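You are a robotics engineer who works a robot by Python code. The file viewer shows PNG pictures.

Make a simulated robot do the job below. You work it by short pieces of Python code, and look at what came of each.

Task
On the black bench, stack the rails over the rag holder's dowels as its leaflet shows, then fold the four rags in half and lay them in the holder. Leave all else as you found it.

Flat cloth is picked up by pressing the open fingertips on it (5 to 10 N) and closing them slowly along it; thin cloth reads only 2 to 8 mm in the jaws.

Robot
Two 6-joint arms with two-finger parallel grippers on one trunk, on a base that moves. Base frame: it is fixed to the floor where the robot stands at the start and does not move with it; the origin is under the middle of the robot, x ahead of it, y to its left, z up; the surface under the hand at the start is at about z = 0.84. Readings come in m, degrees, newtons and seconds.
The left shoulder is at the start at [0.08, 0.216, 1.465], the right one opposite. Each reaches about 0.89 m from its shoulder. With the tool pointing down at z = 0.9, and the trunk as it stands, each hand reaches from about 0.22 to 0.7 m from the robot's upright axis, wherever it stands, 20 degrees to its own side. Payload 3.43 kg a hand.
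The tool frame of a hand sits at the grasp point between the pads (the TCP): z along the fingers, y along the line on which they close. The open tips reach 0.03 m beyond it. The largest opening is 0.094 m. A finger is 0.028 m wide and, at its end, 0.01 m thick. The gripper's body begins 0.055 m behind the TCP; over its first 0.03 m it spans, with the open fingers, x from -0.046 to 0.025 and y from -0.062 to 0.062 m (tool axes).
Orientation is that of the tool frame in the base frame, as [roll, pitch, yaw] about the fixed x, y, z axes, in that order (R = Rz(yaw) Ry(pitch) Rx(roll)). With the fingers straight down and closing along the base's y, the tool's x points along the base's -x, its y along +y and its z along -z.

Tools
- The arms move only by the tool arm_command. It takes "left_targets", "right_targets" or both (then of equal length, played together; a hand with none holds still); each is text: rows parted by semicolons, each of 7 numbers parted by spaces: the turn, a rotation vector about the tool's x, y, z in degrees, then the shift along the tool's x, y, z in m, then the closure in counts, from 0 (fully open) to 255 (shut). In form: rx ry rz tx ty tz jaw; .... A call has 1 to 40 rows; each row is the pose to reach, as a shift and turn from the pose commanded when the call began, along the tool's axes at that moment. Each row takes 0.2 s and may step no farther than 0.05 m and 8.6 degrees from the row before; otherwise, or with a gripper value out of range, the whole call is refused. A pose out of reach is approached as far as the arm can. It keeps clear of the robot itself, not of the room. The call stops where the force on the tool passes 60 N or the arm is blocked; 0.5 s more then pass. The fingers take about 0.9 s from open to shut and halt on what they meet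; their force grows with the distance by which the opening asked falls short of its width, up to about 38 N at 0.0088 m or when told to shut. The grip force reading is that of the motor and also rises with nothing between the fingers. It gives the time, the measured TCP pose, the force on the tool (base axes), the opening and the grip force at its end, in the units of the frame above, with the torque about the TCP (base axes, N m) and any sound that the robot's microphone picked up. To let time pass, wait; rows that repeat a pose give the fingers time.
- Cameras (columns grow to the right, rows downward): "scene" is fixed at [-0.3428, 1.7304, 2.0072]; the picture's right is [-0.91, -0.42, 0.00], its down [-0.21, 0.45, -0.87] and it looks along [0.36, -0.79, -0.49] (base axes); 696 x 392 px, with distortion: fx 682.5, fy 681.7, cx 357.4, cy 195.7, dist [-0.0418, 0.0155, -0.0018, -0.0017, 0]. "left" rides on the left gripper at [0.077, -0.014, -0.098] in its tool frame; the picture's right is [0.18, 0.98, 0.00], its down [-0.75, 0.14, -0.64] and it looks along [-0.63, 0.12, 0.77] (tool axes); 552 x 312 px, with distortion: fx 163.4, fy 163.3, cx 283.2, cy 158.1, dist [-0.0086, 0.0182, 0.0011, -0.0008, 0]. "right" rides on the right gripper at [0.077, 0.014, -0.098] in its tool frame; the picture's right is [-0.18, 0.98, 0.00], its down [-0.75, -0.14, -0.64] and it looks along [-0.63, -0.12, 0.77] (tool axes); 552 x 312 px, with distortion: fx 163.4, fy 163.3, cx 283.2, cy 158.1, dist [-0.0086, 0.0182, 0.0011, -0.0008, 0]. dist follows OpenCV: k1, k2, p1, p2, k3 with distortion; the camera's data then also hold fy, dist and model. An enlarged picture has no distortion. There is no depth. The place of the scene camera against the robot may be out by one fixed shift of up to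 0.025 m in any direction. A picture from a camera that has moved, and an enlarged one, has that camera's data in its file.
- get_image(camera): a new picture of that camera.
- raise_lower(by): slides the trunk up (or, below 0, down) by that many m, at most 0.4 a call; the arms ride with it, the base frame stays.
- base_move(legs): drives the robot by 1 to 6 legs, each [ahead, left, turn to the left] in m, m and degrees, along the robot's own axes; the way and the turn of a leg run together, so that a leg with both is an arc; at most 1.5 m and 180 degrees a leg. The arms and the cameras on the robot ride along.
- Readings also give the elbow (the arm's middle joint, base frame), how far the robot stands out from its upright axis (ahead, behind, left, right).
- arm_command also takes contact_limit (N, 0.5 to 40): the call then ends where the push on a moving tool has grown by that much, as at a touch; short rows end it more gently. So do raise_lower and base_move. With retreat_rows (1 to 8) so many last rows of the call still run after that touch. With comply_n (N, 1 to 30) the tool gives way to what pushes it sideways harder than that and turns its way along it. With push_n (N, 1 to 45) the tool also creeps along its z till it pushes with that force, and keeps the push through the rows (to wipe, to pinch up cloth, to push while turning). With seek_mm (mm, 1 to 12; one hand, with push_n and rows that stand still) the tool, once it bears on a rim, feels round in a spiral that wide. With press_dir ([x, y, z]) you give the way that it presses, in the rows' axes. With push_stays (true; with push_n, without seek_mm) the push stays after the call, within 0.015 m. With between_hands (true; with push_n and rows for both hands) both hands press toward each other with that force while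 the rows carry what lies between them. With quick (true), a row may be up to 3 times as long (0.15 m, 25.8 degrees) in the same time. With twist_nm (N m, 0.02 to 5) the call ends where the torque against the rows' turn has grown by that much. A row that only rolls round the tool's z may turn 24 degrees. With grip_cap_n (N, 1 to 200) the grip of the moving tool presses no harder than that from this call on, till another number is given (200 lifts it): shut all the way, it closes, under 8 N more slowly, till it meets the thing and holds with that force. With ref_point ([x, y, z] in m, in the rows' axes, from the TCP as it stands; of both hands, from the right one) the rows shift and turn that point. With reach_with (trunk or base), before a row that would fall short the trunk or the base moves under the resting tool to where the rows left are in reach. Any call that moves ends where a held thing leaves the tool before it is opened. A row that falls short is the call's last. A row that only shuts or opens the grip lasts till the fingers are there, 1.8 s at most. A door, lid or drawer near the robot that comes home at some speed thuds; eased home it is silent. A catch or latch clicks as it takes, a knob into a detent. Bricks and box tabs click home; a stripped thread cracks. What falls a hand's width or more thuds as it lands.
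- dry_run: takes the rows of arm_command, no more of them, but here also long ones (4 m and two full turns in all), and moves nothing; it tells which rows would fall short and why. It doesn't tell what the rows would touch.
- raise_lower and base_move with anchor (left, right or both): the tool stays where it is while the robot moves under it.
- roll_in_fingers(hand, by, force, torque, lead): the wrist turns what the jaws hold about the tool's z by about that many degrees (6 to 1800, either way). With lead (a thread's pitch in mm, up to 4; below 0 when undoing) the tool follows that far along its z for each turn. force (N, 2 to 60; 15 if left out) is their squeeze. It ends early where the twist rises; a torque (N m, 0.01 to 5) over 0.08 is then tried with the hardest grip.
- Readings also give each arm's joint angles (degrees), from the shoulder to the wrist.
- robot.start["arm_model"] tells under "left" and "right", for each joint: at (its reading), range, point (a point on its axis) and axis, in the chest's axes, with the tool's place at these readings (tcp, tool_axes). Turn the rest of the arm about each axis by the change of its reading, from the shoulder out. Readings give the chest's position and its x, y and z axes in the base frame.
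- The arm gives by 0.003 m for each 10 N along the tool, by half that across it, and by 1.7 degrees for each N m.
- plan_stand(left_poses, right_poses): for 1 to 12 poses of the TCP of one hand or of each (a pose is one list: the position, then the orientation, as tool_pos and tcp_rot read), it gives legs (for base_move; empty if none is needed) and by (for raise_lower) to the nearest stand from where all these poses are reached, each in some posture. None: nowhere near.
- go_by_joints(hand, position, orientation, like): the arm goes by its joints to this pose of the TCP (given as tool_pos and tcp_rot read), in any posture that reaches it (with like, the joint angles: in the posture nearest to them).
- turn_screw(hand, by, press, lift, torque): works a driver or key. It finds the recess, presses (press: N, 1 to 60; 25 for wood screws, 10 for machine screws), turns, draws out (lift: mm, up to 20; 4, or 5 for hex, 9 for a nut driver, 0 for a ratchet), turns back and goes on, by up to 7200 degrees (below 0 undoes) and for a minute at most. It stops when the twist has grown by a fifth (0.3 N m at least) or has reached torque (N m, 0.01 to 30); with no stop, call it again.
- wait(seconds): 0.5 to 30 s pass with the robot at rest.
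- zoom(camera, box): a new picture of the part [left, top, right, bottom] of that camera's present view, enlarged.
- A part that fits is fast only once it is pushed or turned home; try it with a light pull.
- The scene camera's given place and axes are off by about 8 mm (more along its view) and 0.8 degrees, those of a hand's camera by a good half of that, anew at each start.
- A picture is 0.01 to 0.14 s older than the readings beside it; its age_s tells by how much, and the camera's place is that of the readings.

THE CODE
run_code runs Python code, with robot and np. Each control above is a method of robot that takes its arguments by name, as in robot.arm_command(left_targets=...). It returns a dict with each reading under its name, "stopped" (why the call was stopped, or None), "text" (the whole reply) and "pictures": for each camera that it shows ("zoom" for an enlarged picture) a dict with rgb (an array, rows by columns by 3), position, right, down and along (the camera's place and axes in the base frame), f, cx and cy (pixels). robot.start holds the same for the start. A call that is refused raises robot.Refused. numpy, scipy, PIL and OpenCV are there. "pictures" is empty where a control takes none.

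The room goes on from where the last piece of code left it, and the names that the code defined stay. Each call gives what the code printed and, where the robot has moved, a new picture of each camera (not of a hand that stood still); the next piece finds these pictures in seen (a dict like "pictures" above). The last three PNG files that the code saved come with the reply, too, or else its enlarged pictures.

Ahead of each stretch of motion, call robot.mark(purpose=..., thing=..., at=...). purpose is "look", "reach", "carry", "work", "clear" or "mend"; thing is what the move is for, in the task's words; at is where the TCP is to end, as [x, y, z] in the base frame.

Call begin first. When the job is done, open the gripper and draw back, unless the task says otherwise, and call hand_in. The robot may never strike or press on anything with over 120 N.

Request:
begin()

```text
The code runs in /workdir/runs/start0.
time: 0.0
left_tool_pos: [0.6123, 0.1582, 1.0682]
left_tcp_rot: [180.0, 0.0, 180.0]
left_wrist_force: [0.0, 0.0, 0.0]
left_torque: [0.0, 0.0, 0.0]
left_grip_width: 0.0941
left_finger_force: 0.1
left_joint angles: [-6.2, 33.1, 0.0, 80.3, 0.0, -113.4, 6.2]
left_elbow: [0.308, 0.191, 1.181]
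right_tool_pos: [0.3959, -0.3093, 0.9583]
right_tcp_rot: [180.0, 0.1, -179.9]
right_wrist_force: [0.0, 0.0, 0.0]
right_torque: [0.0, 0.0, 0.0]
right_grip_width: 0.0941
right_finger_force: 0.1
right_joint angles: [16.6, -3.4, 0.0, 111.4, 0.1, -107.9, -16.6]
right_elbow: [0.095, -0.22, 1.101]
trunk travel left (down, up): [-0.796, 0.044]
robot x, y, heading: [-0.0002, 0.0037, 0.0]
stands out: [0.66, 0.33, 0.3, 0.37]
chest position: [0.0003, 0.0, 1.4644]
chest axes: [[1.0, 0.0, -0.0002], [0.0, 1.0, 0.0], [0.0002, 0.0, 1.0]]
at 0 s; pictures: scene, right, left
```

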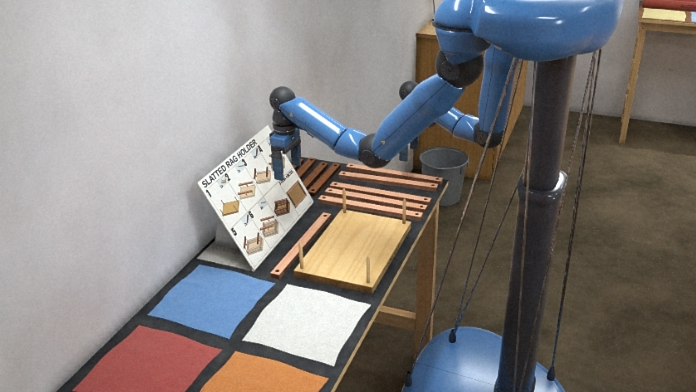

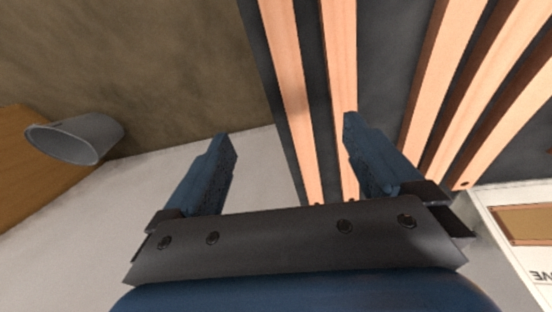

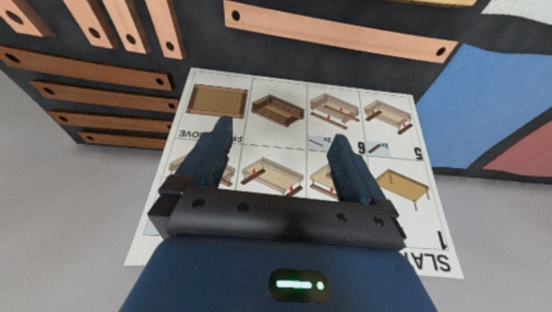

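```python
from PIL import Image
import cv2
print(robot.start.keys())
for k,v in robot.start['pictures'].items():
    print(k,{a:b for a,b in v.items() if a!='rgb'})
print(robot.start['arm_model'])
z=robot.zoom(camera='scene',box=[190,120,320,275])
z=robot.zoom(camera='scene',box=[260,150,460,300])
z=robot.zoom(camera='left',box=[120,50,470,290])
```

```text
dict_keys(['stopped', 'text', 'time', 'left_tool_pos', 'left_tcp_rot', 'left_wrist_force', 'left_torque', 'left_grip_width', 'left_finger_force', 'left_joint angles', 'left_elbow', 'right_tool_pos', 'right_tcp_rot', 'right_wrist_force', 'right_torque', 'right_grip_width', 'right_finger_force', 'right_joint angles', 'right_elbow', 'trunk travel left (down, up)', 'robot x, y, heading', 'stands out', 'chest position', 'chest axes', 'pictures', 'arm_model'])
scene {'position': array([-0.3428,  1.7304,  2.0072]), 'right': array([-0.9081, -0.4187,  0.    ]), 'down': array([-0.2066,  0.4481, -0.8698]), 'along': array([ 0.3642, -0.7898, -0.4935]), 'f': 682.5, 'cx': 357.4, 'cy': 195.7, 'fy': 681.7, 'dist': array([-0.0418,  0.0155, -0.0018, -0.0017,  0.    ]), 'model': 'radial', 'age_s': 0.096}
right {'position': array([ 0.3184, -0.2953,  1.0559]), 'right': array([ 1.819e-01,  9.833e-01, -3.000e-04]), 'down': array([ 0.7527, -0.139 ,  0.6435]), 'along': array([ 0.6327, -0.1172, -0.7654]), 'f': 163.4, 'cx': 283.2, 'cy': 158.1, 'fy': 163.3, 'dist': array([-0.0086,  0.0182,  0.0011, -0.0008,  0.    ]), 'model': 'radial', 'age_s': 0.105}
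left {'position': array([0.5351, 0.1436, 1.1667]), 'right': array([-1.856e-01,  9.827e-01, -5.000e-04]), 'down': array([0.7537, 0.1427, 0.6416]), 'along': array([ 0.6305,  0.1187, -0.7671]), 'f': 163.4, 'cx': 283.2, 'cy': 158.1, 'fy': 163.3, 'dist': array([-0.0086,  0.0182,  0.0011, -0.0008,  0.    ]), 'model': 'radial', 'age_s': 0.099}
{'left': {'at': [-6.17, 33.13, 0.0, 80.28, -0.02, -113.44, 6.17], 'range': [[-107.0, 107.0], [-66.0, 124.0], [0.0, 0.0], [2.0, 147.0], [-164.0, 164.0], [-115.0, 115.0], [-172.0, 172.0]], 'point': [[0.0796, 0.2157, 0.1021], [0.0797, 0.2157, 0.0002], [0.1388, 0.2093, -0.0908], [0.3075, 0.1911, -0.283], [0.4148, 0.1795, -0.2766], [0.6118, 0.1582, -0.1907], [0.6118, 0.1582, -0.2607]], 'axis': [[-0.0002, 0.0, 1.0], [-0.1074, -0.9942, 0.0], [0.0, 0.0, 0.0], [-0.1074, -0.9942, 0.0], [-0.9123, 0.0986, -0.3976], [-0.1073, -0.9942, -0.0004], [0.0002, -0.0004, 1.0]], 'slides': [False, False, False, False, False, False, False], 'tcp': [0.6118, 0.1583, -0.3957], 'tool_axes': [[-1.0, -0.0003, 0.0002], [-0.0003, 1.0, 0.0004], [-0.0002, 0.0004, -1.0]]}, 'right': {'at': [16.55, -3.39, 0.0, 111.4, 0.05, -107.92, -16.6], 'range': [[-107.0, 107.0], [-66.0, 124.0], [0.0, 0.0], [2.0, 147.0], [-164.0, 164.0], [-115.0, 115.0], [-172.0, 172.0]], 'point': [[0.0796, -0.2156, 0.1021], [0.0797, -0.2156, 0.0002], [0.0735, -0.2138, -0.1083], [0.0946, -0.22, -0.3638], [0.1982, -0.2508, -0.3675], [0.3951, -0.3093, -0.3007], [0.3952, -0.3093, -0.3707]], 'axis': [[0.0002, 0.0, -1.0], [-0.2849, -0.9585, 0.0], [0.0, 0.0, 0.0], [-0.2849, -0.9585, 0.0], [0.9115, -0.271, 0.3094], [-0.2846, -0.9586, -0.0009], [0.0021, 0.0003, -1.0]], 'slides': [False, False, False, False, False, False, False], 'tcp': [0.3955, -0.3093, -0.5057], 'tool_axes': [[-1.0, -0.001, -0.0021], [-0.001, 1.0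, 0.0003], [0.0021, 0.0003, -1.0]]}}
at 0 s; pictures: 002_zoom.png, 003_zoom.png, 004_zoom.png
```

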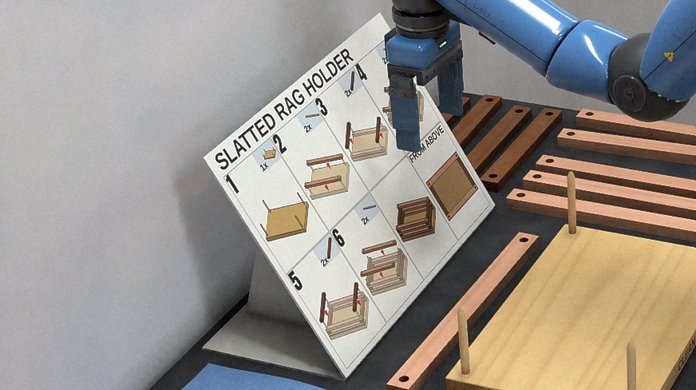

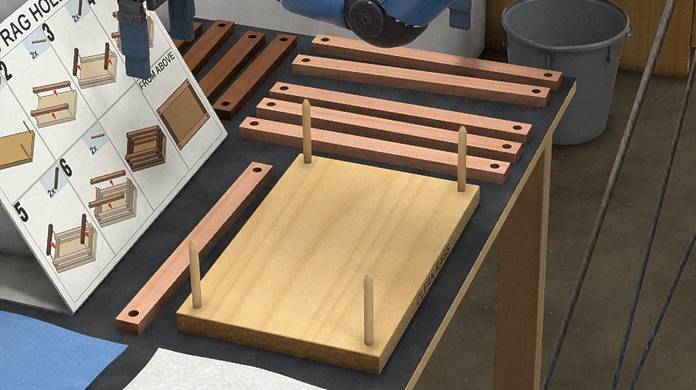

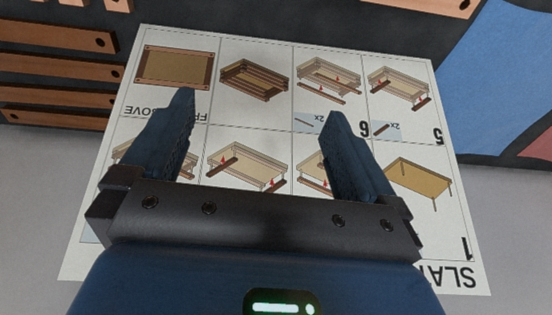

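```python
def zs(cam,box,name,rot=False,scale=2):
    z=robot.zoom(camera=cam,box=box)
    p=z['pictures']['zoom']
    im=Image.fromarray(p['rgb'])
    if rot: im=im.rotate(180)
    im=im.resize((int(im.width*scale),int(im.height*scale)),Image.LANCZOS)
    im.save(name)
    return p
p=zs('scene',[200,140,316,205],'a.png')
p=zs('scene',[215,195,331,265],'b.png')
p=zs('left',[170,70,430,170],'c.png',True,2.5)
print({a:b for a,b in p.items() if a!='rgb'})
```

```text
{'position': array([0.5351, 0.1436, 1.1667]), 'right': array([-1.856e-01,  9.827e-01, -5.000e-04]), 'down': array([0.7537, 0.1427, 0.6416]), 'along': array([ 0.6305,  0.1187, -0.7671]), 'f': 347.9, 'cx': 240.4, 'cy': 238.6, 'age_s': 0.099}
at 0 s; pictures: a.png, b.png, c.png
```

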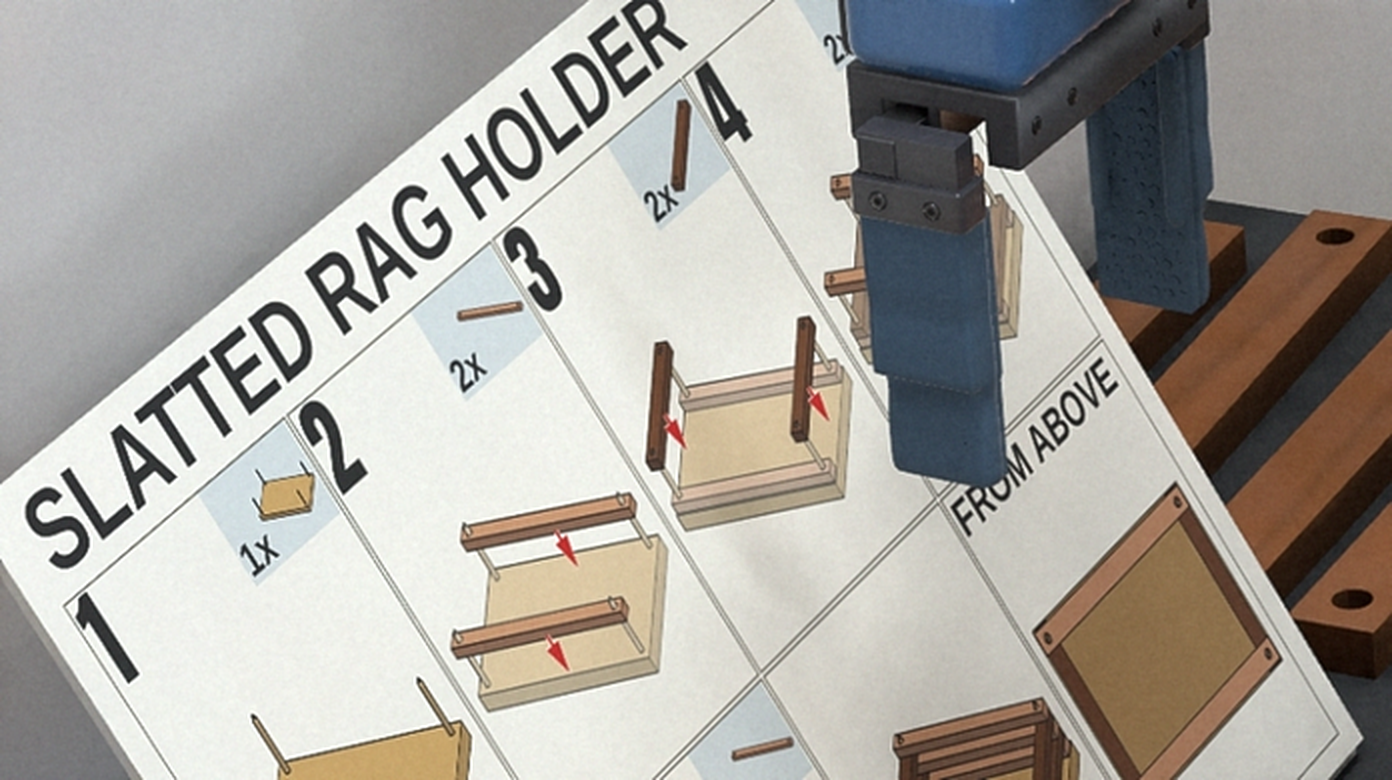

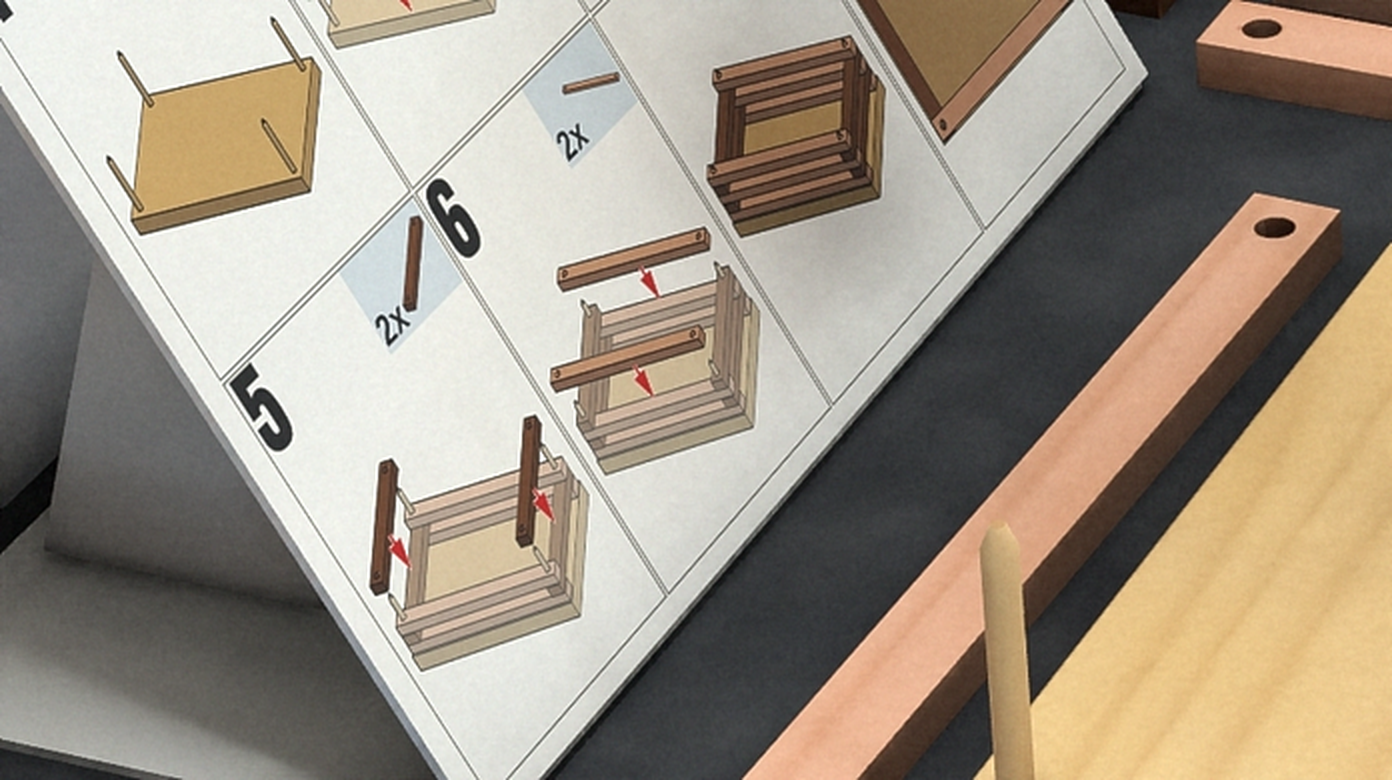

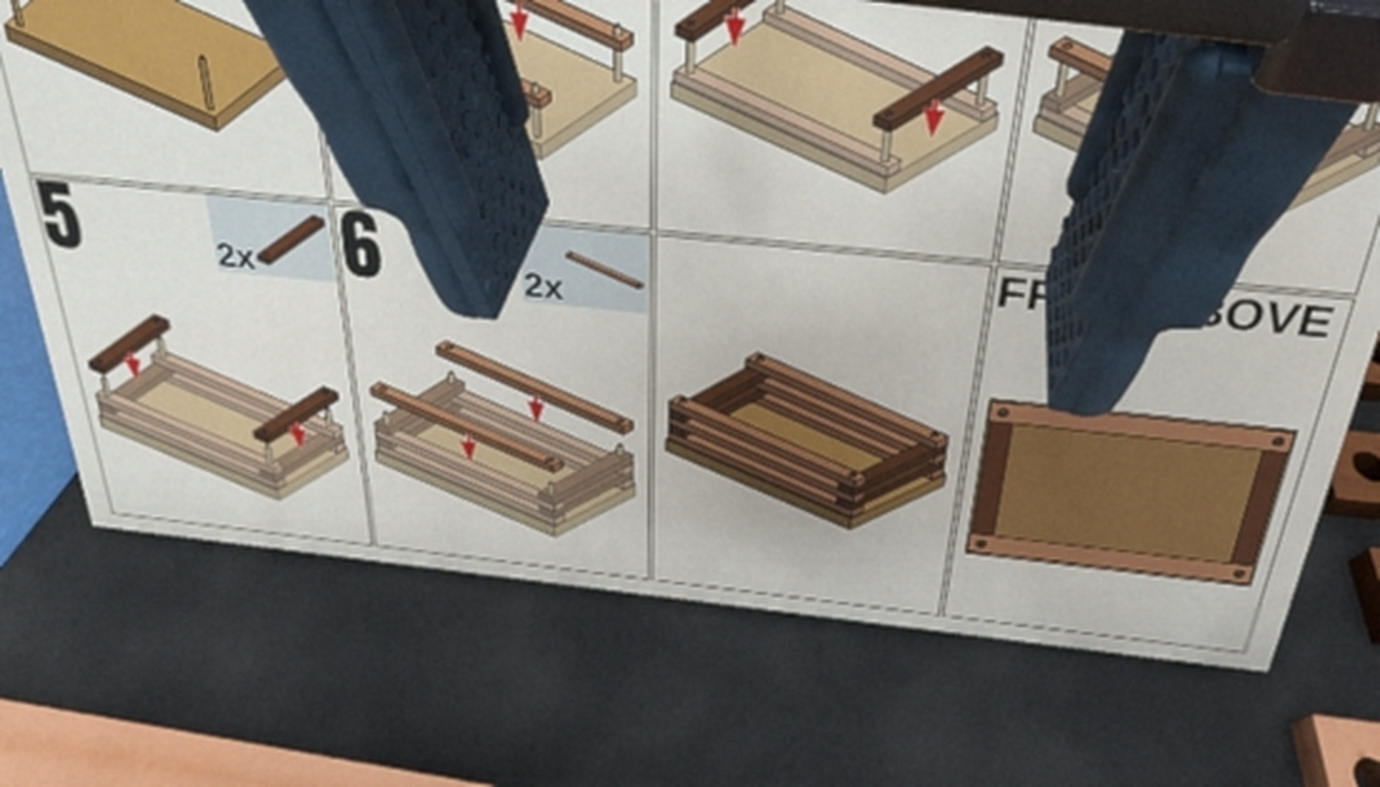

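```python
from scipy.spatial.transform import Rotation as Rot
np.set_printoptions(precision=4,suppress=True,linewidth=150)
def ray(p,u,v):
    if 'dist' in p and p.get('dist') is not None:
        K=np.array([[p['f'],0,p['cx']],[0,p.get('fy',p['f']),p['cy']],[0,0,1]])
        x,y=cv2.undistortPoints(np.array([[[u,v]]],float),K,np.array(p['dist']))[0,0]
    else:
        x=(u-p['cx'])/p['f']; y=(v-p['cy'])/p['f']
    d=x*np.array(p['right'])+y*np.array(p['down'])+np.array(p['along'])
    return np.array(p['position']),d/np.linalg.norm(d)
def onz(p,u,v,z):
    o,d=ray(p,u,v); return o+d*(z-o[2])/d[2]
def proj(p,P):
    P=np.atleast_2d(np.array(P,float))-p['position']
    c=np.stack([P@p['right'],P@p['down'],P@p['along']],1)
    if 'dist' in p:
        K=np.array([[p['f'],0,p['cx']],[0,p.get('fy',p['f']),p['cy']],[0,0,1]])
        return cv2.projectPoints(c,np.zeros(3),np.zeros(3),K,np.array(p['dist']))[0][:,0]
    return np.stack([p['f']*c[:,0]/c[:,2]+p['cx'],p['f']*c[:,1]/c[:,2]+p['cy']],1)
def tri(rays):
    A=np.zeros((3,3));b=np.zeros(3)
    for o,d in rays:
        M=np.eye(3)-np.outer(d,d);A+=M;b+=M@o
    P=np.linalg.solve(A,b)
    return P,[np.linalg.norm(np.cross(P-o,d)) for o,d in rays]
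def ortho(p,z,x0,x1,y0,y1,res=0.001):
    # top view: up = +x, left = +y
    xs=np.arange(x1,x0,-res); ys=np.arange(y1,y0,-res)
    X,Y=np.meshgrid(xs,ys,indexing='ij')
    P=np.stack([X.ravel(),Y.ravel(),np.full(X.size,z)],1)-p['position']
    c=np.stack([P@p['right'],P@p['down'],P@p['along']],1)
    x=c[:,0]/c[:,2];y=c[:,1]/c[:,2]
    if 'dist' in p:
        k1,k2,p1,p2,k3=p['dist'];r2=x*x+y*y;k=1+k1*r2+k2*r2*r2
        x,y=x*k+2*p1*x*y+p2*(r2+2*x*x),y*k+p1*(r2+2*y*y)+2*p2*x*y
    u=(p['f']*x+p['cx']).reshape(X.shape);v=(p.get('fy',p['f'])*y+p['cy']).reshape(X.shape)
    u[(c[:,2]<0.01).reshape(X.shape)]=-10
    return cv2.remap(p['rgb'],u.astype('f4'),v.astype('f4'),cv2.INTER_CUBIC)
def grid(im,x0,x1,y0,y1,res,step=0.05):
    im=im.copy()
    for x in np.arange(np.ceil(x0/step)*step,x1,step):
        r=int(round((x1-x)/res)); cv2.line(im,(0,r),(8,r),(0,255,0),1); cv2.putText(im,'%.2f'%x,(10,r+4),0,0.4,(0,255,0),1)
        for y in np.arange(np.ceil(y0/step)*step,y1,step):
            c=int(round((y1-y)/res)); cv2.drawMarker(im,(c,r),(0,255,0),0,5,1)
    for y in np.arange(np.ceil(y0/step)*step,y1,step):
        c=int(round((y1-y)/res)); cv2.putText(im,'%.2f'%y,(c-14,12),0,0.35,(0,255,0),1)
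    return im
S0=robot.start['pictures']
sc=robot.get_image(camera='scene')['pictures']['scene']
im=ortho(sc,0.84,0.15,0.95,-0.5,1.05,0.001)
Image.fromarray(grid(im,0.15,0.95,-0.5,1.05,0.001,0.1)).save('a.png')
im=ortho(S0['left'],0.855,0.15,0.95,-0.5,1.05,0.001)
Image.fromarray(grid(im,0.15,0.95,-0.5,1.05,0.001,0.1)).save('b.png')
im=ortho(S0['right'],0.855,0.15,0.95,-0.5,1.05,0.001)
Image.fromarray(grid(im,0.15,0.95,-0.5,1.05,0.001,0.1)).save('c.png')
```

```text
at 0 s; pictures: a.png, b.png, c.png
```

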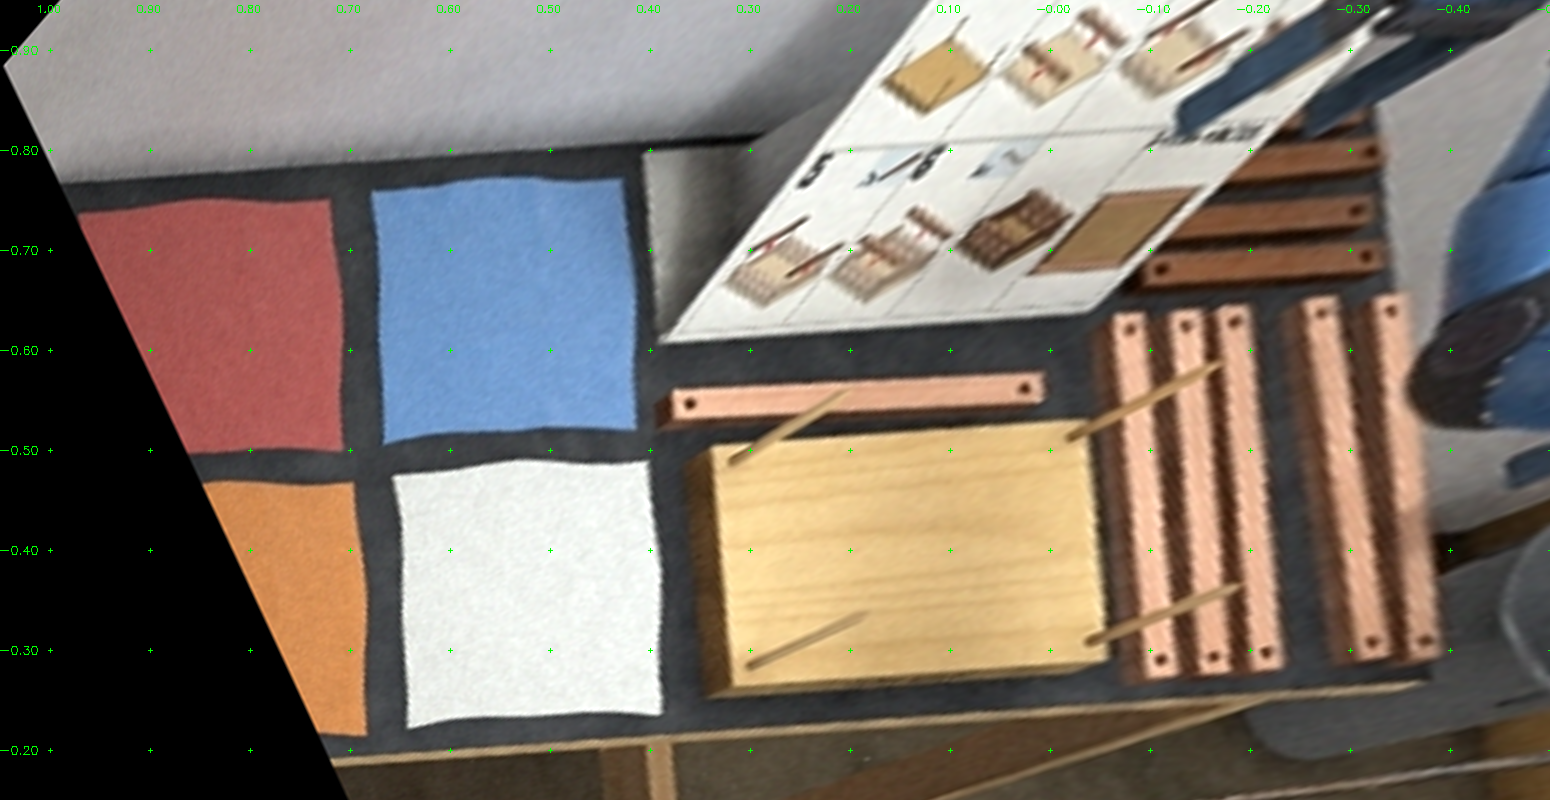

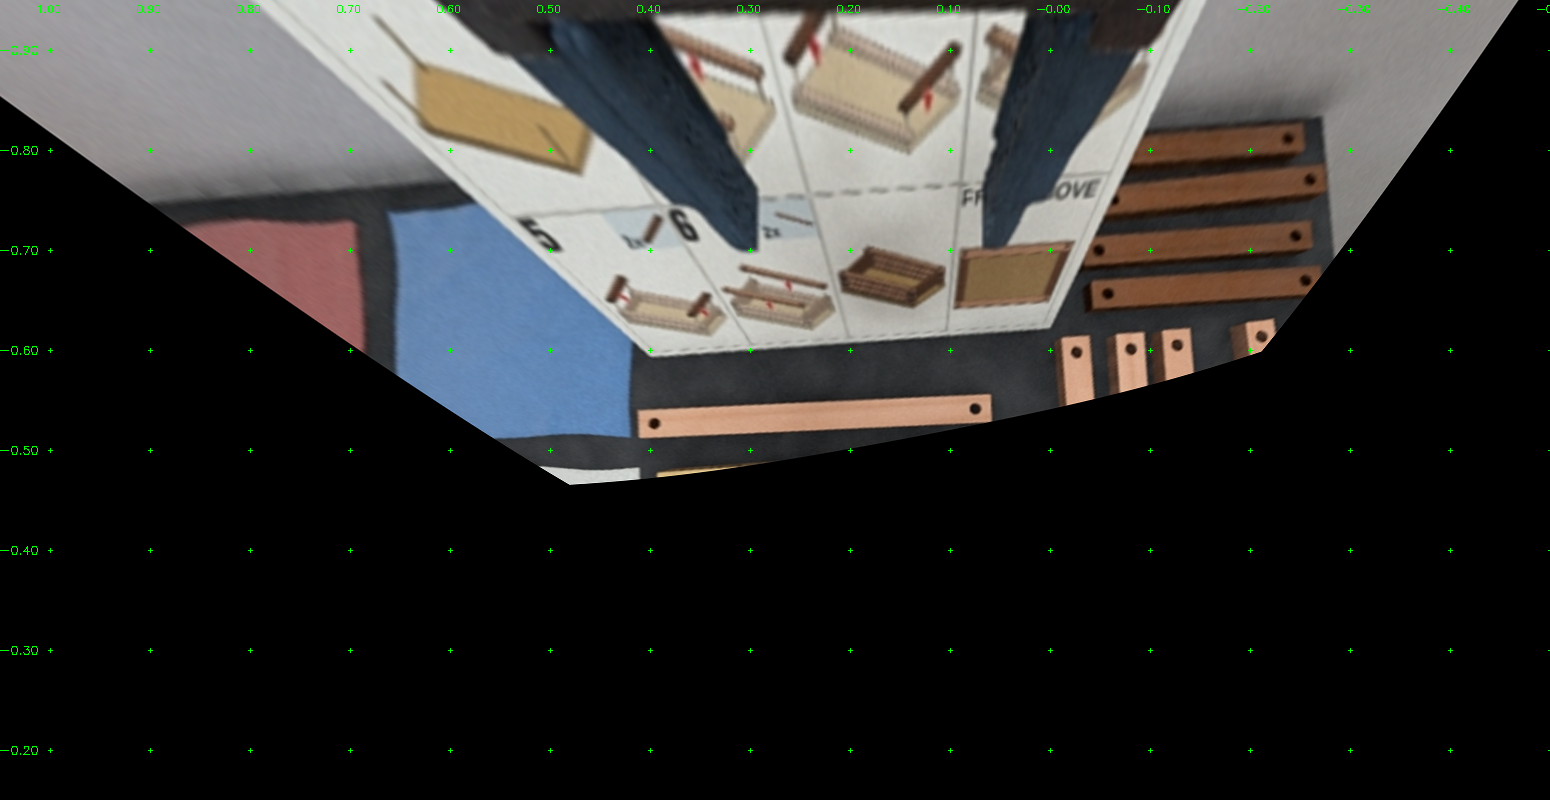

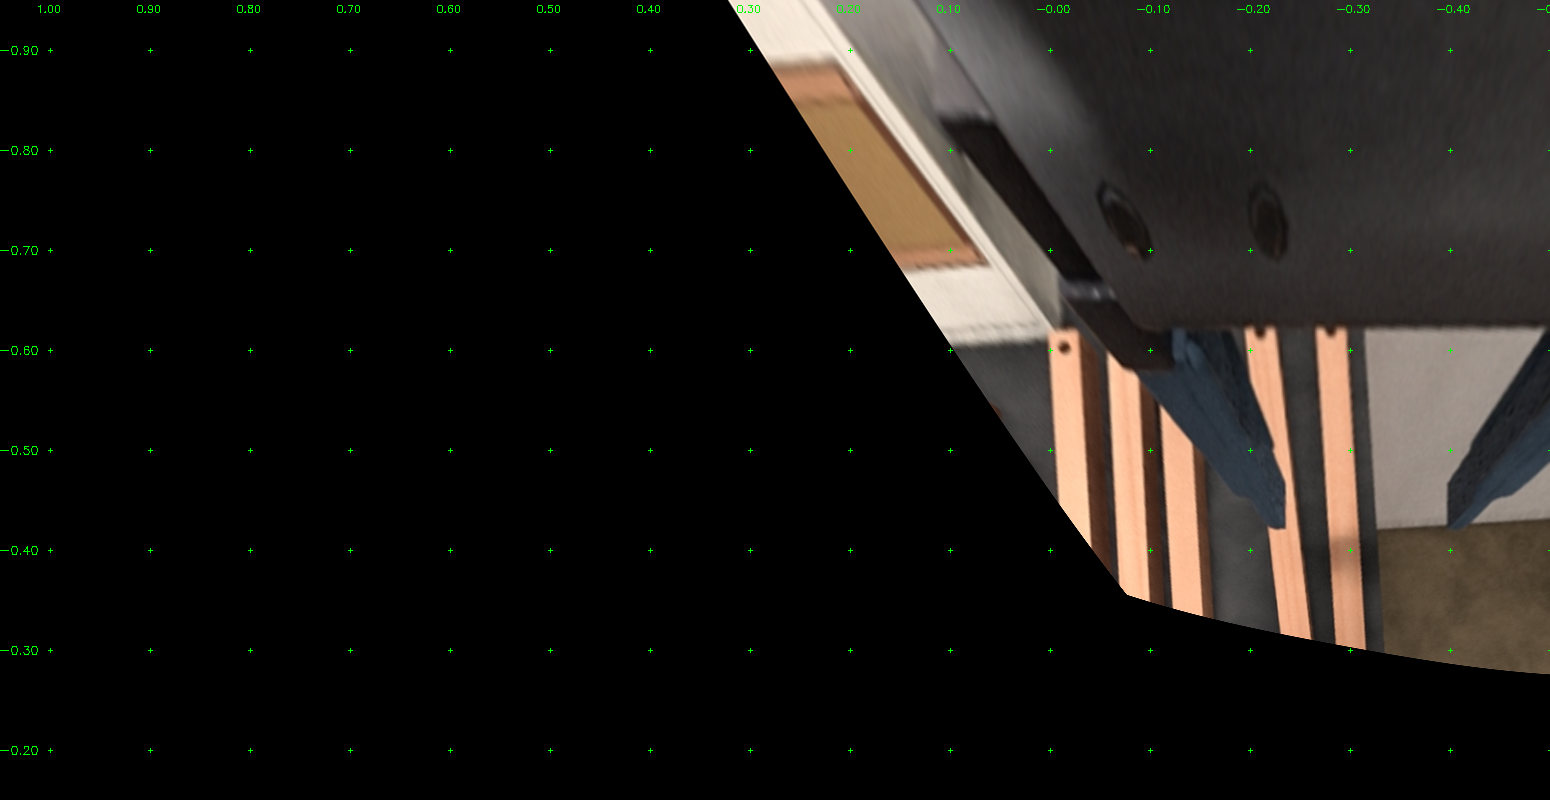

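```python
import time
SZ={'scene':(696,392),'left':(552,312),'right':(552,312)}
def mosaic(cam,box=None,s=6):
    W,H=SZ[cam]
    if box is None: box=[0,0,W,H]
    tw,th=W/s,H/s
    nx=max(1,int(np.ceil((box[2]-box[0]-tw)/(tw*0.9)-1e-6))+1); ny=max(1,int(np.ceil((box[3]-box[1]-th)/(th*0.9)-1e-6))+1)
    xs=np.linspace(box[0],max(box[0],box[2]-tw),nx); ys=np.linspace(box[1],max(box[1],box[3]-th),ny)
    tiles=[]
    for y in ys:
        for x in xs:
            x=min(x,W-tw);y=min(y,H-th)
            tiles.append(robot.zoom(camera=cam,box=[float(x),float(y),float(x+tw),float(y+th)])['pictures']['zoom'])
    f={'scene':682.5}.get(cam,163.4)*s
    ex=np.array([[-t['cx']/t['f'],-t['cy']/t['f'],(t['rgb'].shape[1]-1-t['cx'])/t['f'],(t['rgb'].shape[0]-1-t['cy'])/t['f']] for t in tiles])
    x0,y0=ex[:,0].min(),ex[:,1].min();x1,y1=ex[:,2].max(),ex[:,3].max()
    w,h=int((x1-x0)*f),int((y1-y0)*f)
    cx,cy=-x0*f,-y0*f
    acc=np.zeros((h,w,3),'f4');ws=np.zeros((h,w),'f4')
    for t in tiles:
        k=f/t['f'];M=np.array([[k,0,cx-k*t['cx']],[0,k,cy-k*t['cy']]])
        hh,ww=t['rgb'].shape[:2]
        wt=np.minimum.outer(np.minimum(np.arange(hh),np.arange(hh)[::-1]),np.minimum(np.arange(ww),np.arange(ww)[::-1])).astype('f4')
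        wt=np.clip(wt-1,0,20)
        wv=cv2.warpAffine(wt,M,(w,h));acc+=cv2.warpAffine(t['rgb'].astype('f4'),M,(w,h),flags=cv2.INTER_CUBIC)*wv[...,None];ws+=wv
    out={k:tiles[0][k] for k in('position','right','down','along')}
    out.update(f=f,cx=cx,cy=cy,rgb=np.clip(acc/np.maximum(ws,1e-6)[...,None],0,255).astype('u1'),cam=cam,n=len(tiles))
    return out
t=time.time()
M0=mosaic('scene',[262,150,455,300])
print(time.time()-t,M0['rgb'].shape,M0['n'],M0['f'],M0['cx'],M0['cy'])
Image.fromarray(M0['rgb']).save('a.png')
```

```text
3.236551284790039 (902, 1165, 3) 6 4095.0 575.9114448472294 274.4840606090421
at 0 s; pictures: a.png
```

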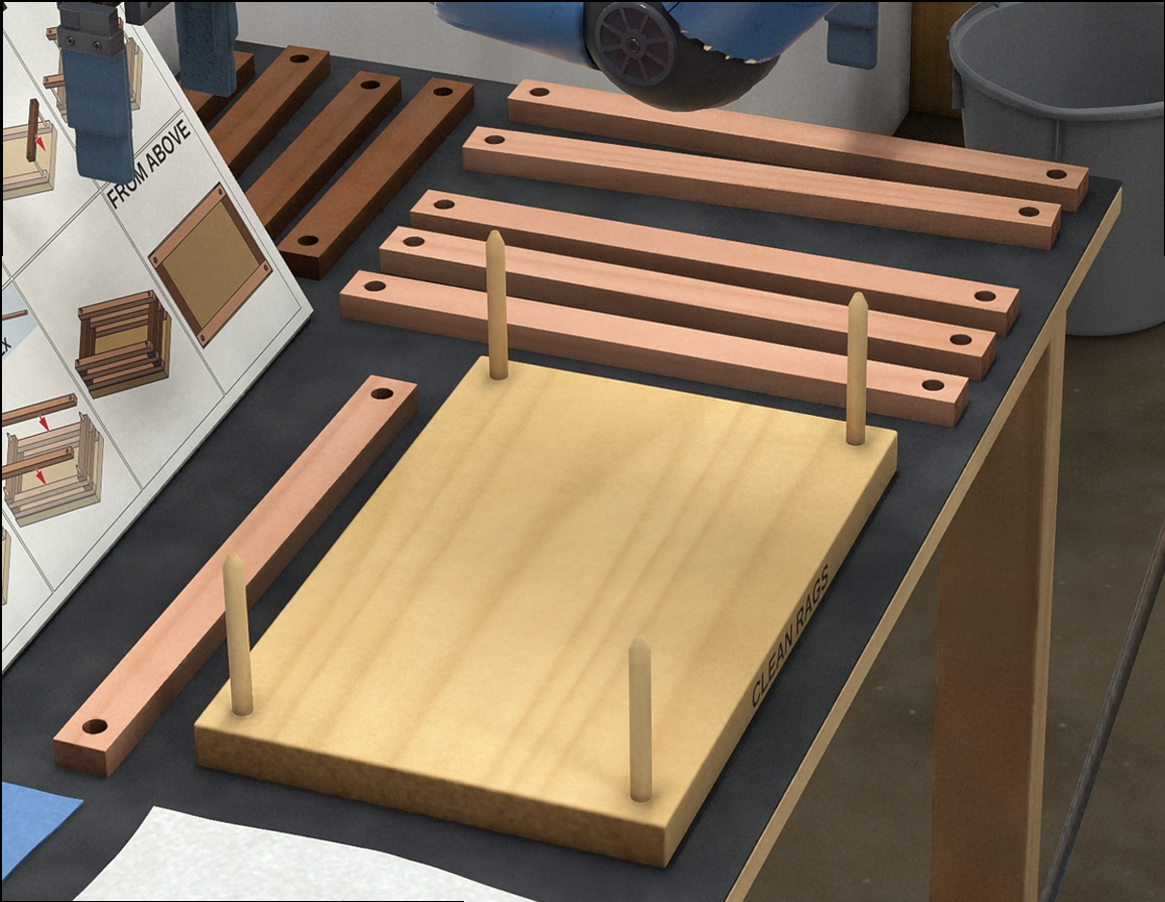

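```python
t=time.time()
ML0=mosaic('left',[0,0,552,160],4)
MR0=mosaic('right',[230,0,552,230],4)
print(time.time()-t,ML0['rgb'].shape,MR0['rgb'].shape)
Image.fromarray(ML0['rgb']).save('a.png');Image.fromarray(MR0['rgb']).save('b.png')
```

```text
9.039228677749634 (641, 2113, 3) (921, 1248, 3)
at 0 s; pictures: b.png
```

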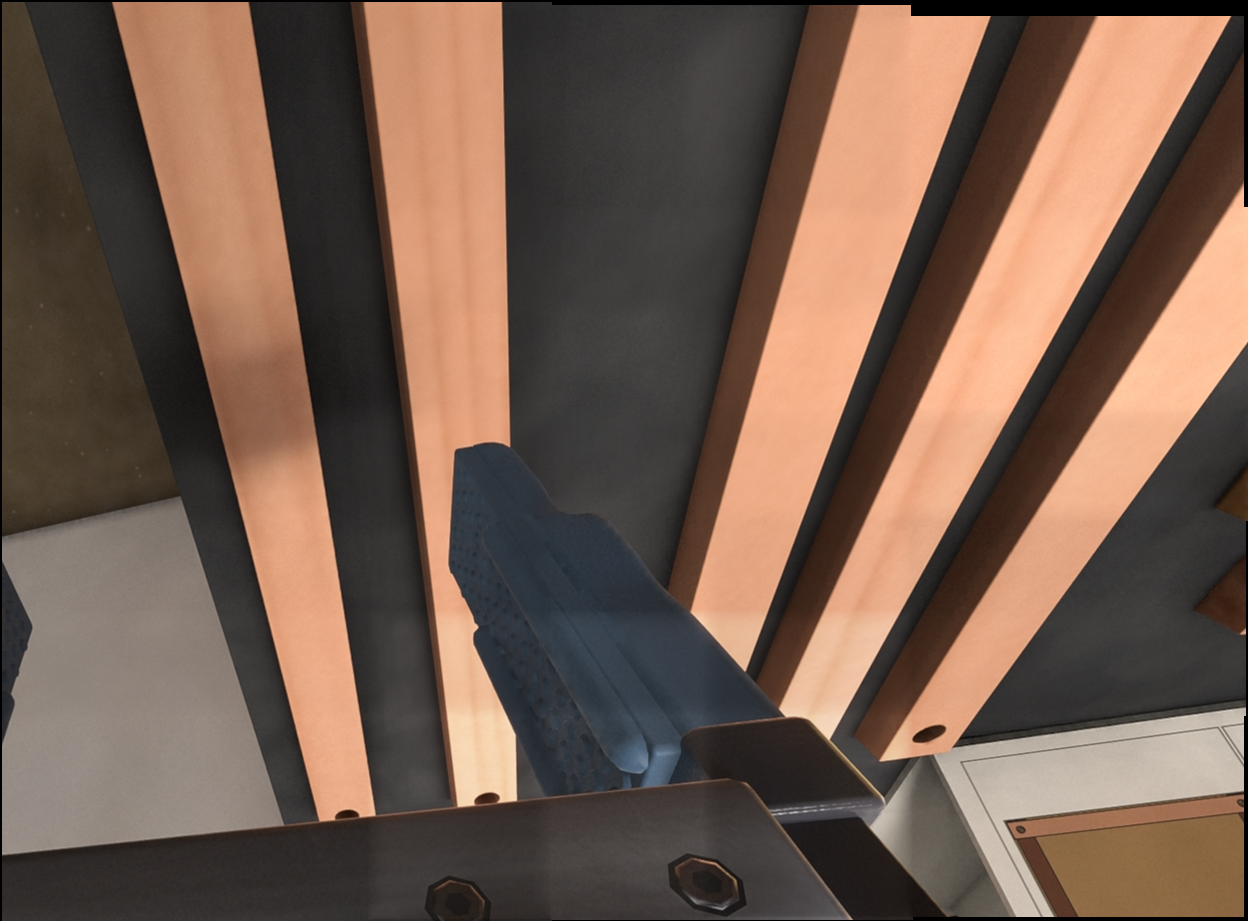

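```python
def show(p,name,maxw=1500):
    im=Image.fromarray(p['rgb'] if isinstance(p,dict) else p)
    k=min(1,maxw/im.width)
    if k<1: im=im.resize((int(im.width*k),int(im.height*k)),Image.LANCZOS)
    im.save(name); return k
def holes(p,amin=40,amax=4000,dbg=None):
    g=p['rgb'][...,0].astype('f4')
    g=cv2.GaussianBlur(g,(0,0),0.8)
    bg=cv2.morphologyEx(g,cv2.MORPH_CLOSE,cv2.getStructuringElement(cv2.MORPH_ELLIPSE,(int(np.sqrt(amax))|1,)*2))
    out=[]
    for thr in (0.55,0.65,0.75,0.45):
        m=((g<bg*thr)&(bg>45)).astype('u1')
        cs,_=cv2.findContours(m,cv2.RETR_LIST,cv2.CHAIN_APPROX_NONE)
        for c in cs:
            a=cv2.contourArea(c)
            if a<amin or a>amax or len(c)<12: continue
            (x,y),(w,h),an=cv2.fitEllipse(c)
            if min(w,h)/max(w,h)<0.25: continue
            ca,sa=np.cos(np.radians(an)),np.sin(np.radians(an));d=c[:,0]-[x,y]
            r=np.hypot((d@[ca,sa])/(w/2),(d@[-sa,ca])/(h/2))
            e=np.std(r)*min(w,h)/2
            if e<0.55 and not any(np.hypot(x-o[0],y-o[1])<8 for o in out): out.append((x,y,w+1,h+1,e))
    return out
print(show(ML0,'a.png'))
for p in (M0,ML0,MR0):
    print(p['cam'])
    for h in holes(p): print(np.round(h,1),onz(p,h[0],h[1],0.858))
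```

```text
0.709891150023663
scene
[ 94.6 726.2  14.7  24.8   0.2] [0.5309 0.3829 0.858 ]
[238.1 711.9   6.3  14.4   0.5] [0.4745 0.3441 0.858 ]
[381.8 393.3  11.   21.9   0.2] [0.5461 0.0534 0.858 ]
[932.5 384.8  10.8  22.    0.2] [ 0.2787 -0.0797  0.858 ]
[960.1 339.4  10.4  21.8   0.2] [ 0.2818 -0.1317  0.858 ]
[984.6 295.7  10.1  21.    0.2] [ 0.286  -0.1832  0.858 ]
[374.8 285.8   9.9  21.    0.2] [ 0.6032 -0.0493  0.858 ]
[413.4 241.1   9.3  20.8   0.2] [ 0.6068 -0.105   0.858 ]
[307.7 240.1   9.7  20.8   0.2] [ 0.6627 -0.0805  0.858 ]
[1028.4  211.4    9.3   20.3    0.3] [ 0.2964 -0.2874  0.858 ]
[443.9 204.1   9.1  20.1   0.2] [ 0.6106 -0.1523  0.858 ]
[131.  184.2   8.6   8.9   0.3] [ 0.7896 -0.0968  0.858 ]
[1056.   173.9    9.1   19.8    0.2] [ 0.2969 -0.3383  0.858 ]
[158.9 153.3   9.6  20.1   0.5] [ 0.7942 -0.1378  0.858 ]
[167.4 144.4   8.7  14.9   0.2] [ 0.7952 -0.1499  0.858 ]
[494.3 139.5   8.3  19.8   0.2] [ 0.6192 -0.2382  0.858 ]
[539.1  91.6   8.2  18.8   0.2] [ 0.6218 -0.307   0.858 ]
[442.7  91.3   8.6  19.    0.2] [ 0.676  -0.2825  0.858 ]
[370.2  84.5   8.2  19.6   0.2] [ 0.7208 -0.2719  0.858 ]
[299.1  58.4   8.2  19.2   0.2] [ 0.7779 -0.2854  0.858 ]
[329.2 821.2   7.4  11.3   0.4] [0.3949 0.4019 0.858 ]
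[287.6 827.6   8.   14.2   0.5] [0.41   0.4142 0.858 ]
[751.2  60.    7.6  12.5   0.3] [ 0.5196 -0.402   0.858 ]
[95.9 25.1 11.5 30.9  0.5] [ 0.9178 -0.2732  0.858 ]
[119.5 188.    7.8   9.1   0.2] [ 0.7935 -0.0899  0.858 ]
[697.1  42.9   7.1  17.1   0.5] [ 0.5599 -0.41    0.858 ]
left
[848.9 632.5   7.2  19.1   0.5] [0.8149 0.0524 0.858 ]
[1391.4  582.5    8.1   15.9    0.2] [0.7179 0.3621 0.858 ]
[325.3 553.6  12.1  28.2   0.2] [ 0.8105 -0.2335  0.858 ]
[727.7 538.9  17.4  20.2   0.3] [ 0.7586 -0.0107  0.858 ]
[234.8 481.   13.4  33.3   0.2] [ 0.7695 -0.2554  0.858 ]
[633.7 424.6  18.8  29.5   0.2] [ 0.6994 -0.0458  0.858 ]
[193.3 377.6  16.1  38.4   0.2] [ 0.7135 -0.2413  0.858 ]
[587.9 328.2  21.3  34.4   0.2] [ 0.6564 -0.055   0.858 ]
[ 96.6 267.9  18.4  45.9   0.2] [ 0.6692 -0.251   0.858 ]
[1698.9  213.2   23.6   41.8    0.2] [0.5274 0.3948 0.858 ]
[630.  188.2  25.7  40.8   0.2] [ 0.598  -0.0239  0.858 ]
[483.3 166.8  24.7  44.6   0.2] [ 0.6012 -0.0779  0.858 ]
[355.7 151.7  23.9  47.9   0.2] [ 0.6051 -0.1238  0.858 ]
[118.6 127.9  22.3  53.8   0.2] [ 0.6136 -0.2074  0.858 ]
[890.8  65.   31.9  44.5   0.2] [0.5419 0.0765 0.858 ]
[1582.8  468.5    6.8   18.5    0.4] [0.6341 0.4231 0.858 ]
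[1374.2  442.1    7.8   19.1    0.5] [0.6408 0.3123 0.858 ]
[909.8 465.3   7.7   9.2   0.3] [0.6959 0.0867 0.858 ]
[702.2 443.8   8.4  10.5   0.3] [ 0.7035 -0.0147  0.858 ]
[1240.7  409.8    6.5   12.3    0.4] [0.6376 0.2418 0.858 ]
[1154.2  451.5    7.5   18.9    0.5] [0.6657 0.2066 0.858 ]
right
[457.7 903.9  20.7  24.8   0.5] [ 0.7204 -0.2186  0.858 ]
[346.3 813.7   8.1  24.    0.4] [ 0.6143 -0.2802  0.858 ]
[486.7 797.7   9.9  25.    0.4] [ 0.6133 -0.2102  0.858 ]
[928.8 733.5  13.4  34.3   0.2] [ 0.5998 -0.0167  0.858 ]
[1019.9  828.9    8.5    9.8    0.3] [0.6927 0.0693 0.858 ]
[536.5 806.1   6.4  12.8   0.4] [ 0.6252 -0.1847  0.858 ]
[559.7 692.1   7.5   9.4   0.3] [ 0.5416 -0.1857  0.858 ]
[517.5 669.2   7.4  10.8   0.2] [ 0.5244 -0.2049  0.858 ]
[550.4 667.8   5.9  19.3   0.4] [ 0.526  -0.1916  0.858 ]
at 0 s; pictures: a.png
```

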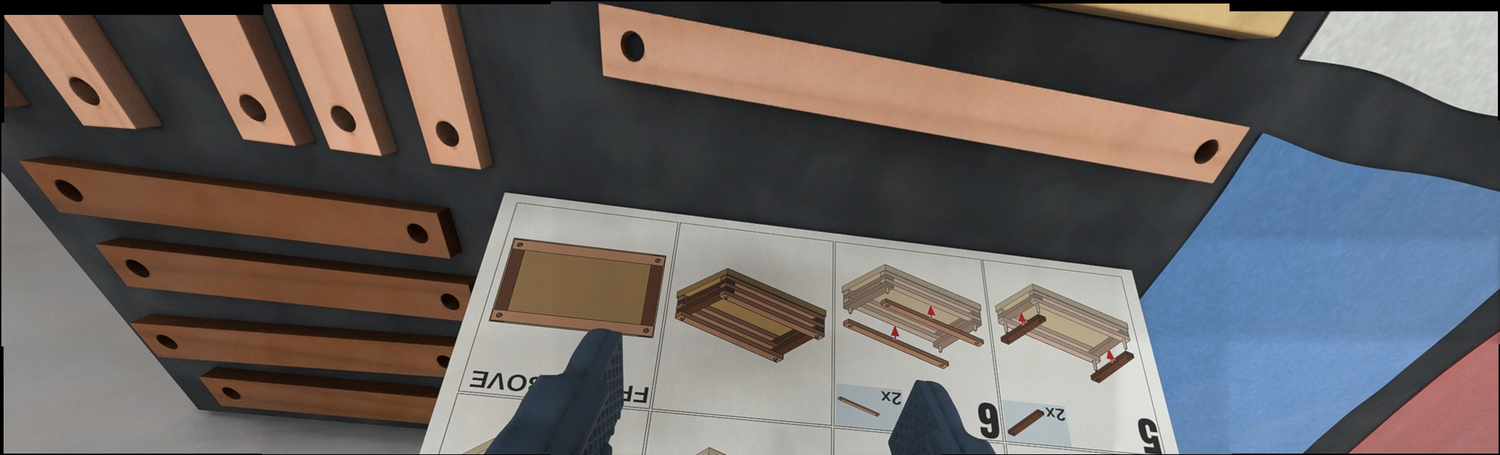

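```python
def crops(p,pts,r=25,k=6,name='a.png',cols=4,marks=None):
    img=p['rgb'] if isinstance(p,dict) else p
    tiles=[]
    for i,(u,v) in enumerate(pts):
        u0,v0=int(round(u)),int(round(v))
        M=np.array([[k,0,-k*(u0-r)],[0,k,-k*(v0-r)]],float)
        t=cv2.warpAffine(img,M,(2*r*k,2*r*k),flags=cv2.INTER_CUBIC)
        st=5 if r<=30 else (10 if r<=70 else 25)
        for d in range(-(r//st)*st,r+1,st):
            c=(d+r)*k;L=14 if d==0 else 6
            cv2.line(t,(c,0),(c,L),(0,255,0),1);cv2.line(t,(0,c),(L,c),(0,255,0),1)
        cv2.drawMarker(t,(int(round((u-u0+r)*k)),int(round((v-v0+r)*k))),(0,0,255),0,9,1)
        if marks is not None:
            for m in marks:
                cv2.drawMarker(t,(int(round((m[0]-u0+r)*k)),int(round((m[1]-v0+r)*k))),(255,0,0),1,7,1)
        cv2.putText(t,'%d: %d,%d'%(i,u0,v0),(16,2*r*k-8),0,0.5,(0,255,0),1)
        tiles.append(t)
    while len(tiles)%cols: tiles.append(np.zeros_like(tiles[0]))
    Image.fromarray(np.vstack([np.hstack(tiles[i:i+cols]) for i in range(0,len(tiles),cols)])).save(name)
crops(M0,[(494,230),(858,292),(232,553),(640,634),(499,375),(855,440),(242,710),(641,796),(664,827),(664,867),(106,752),(106,777)],r=25,k=7)
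```

```text
at 0 s; pictures: a.png
```

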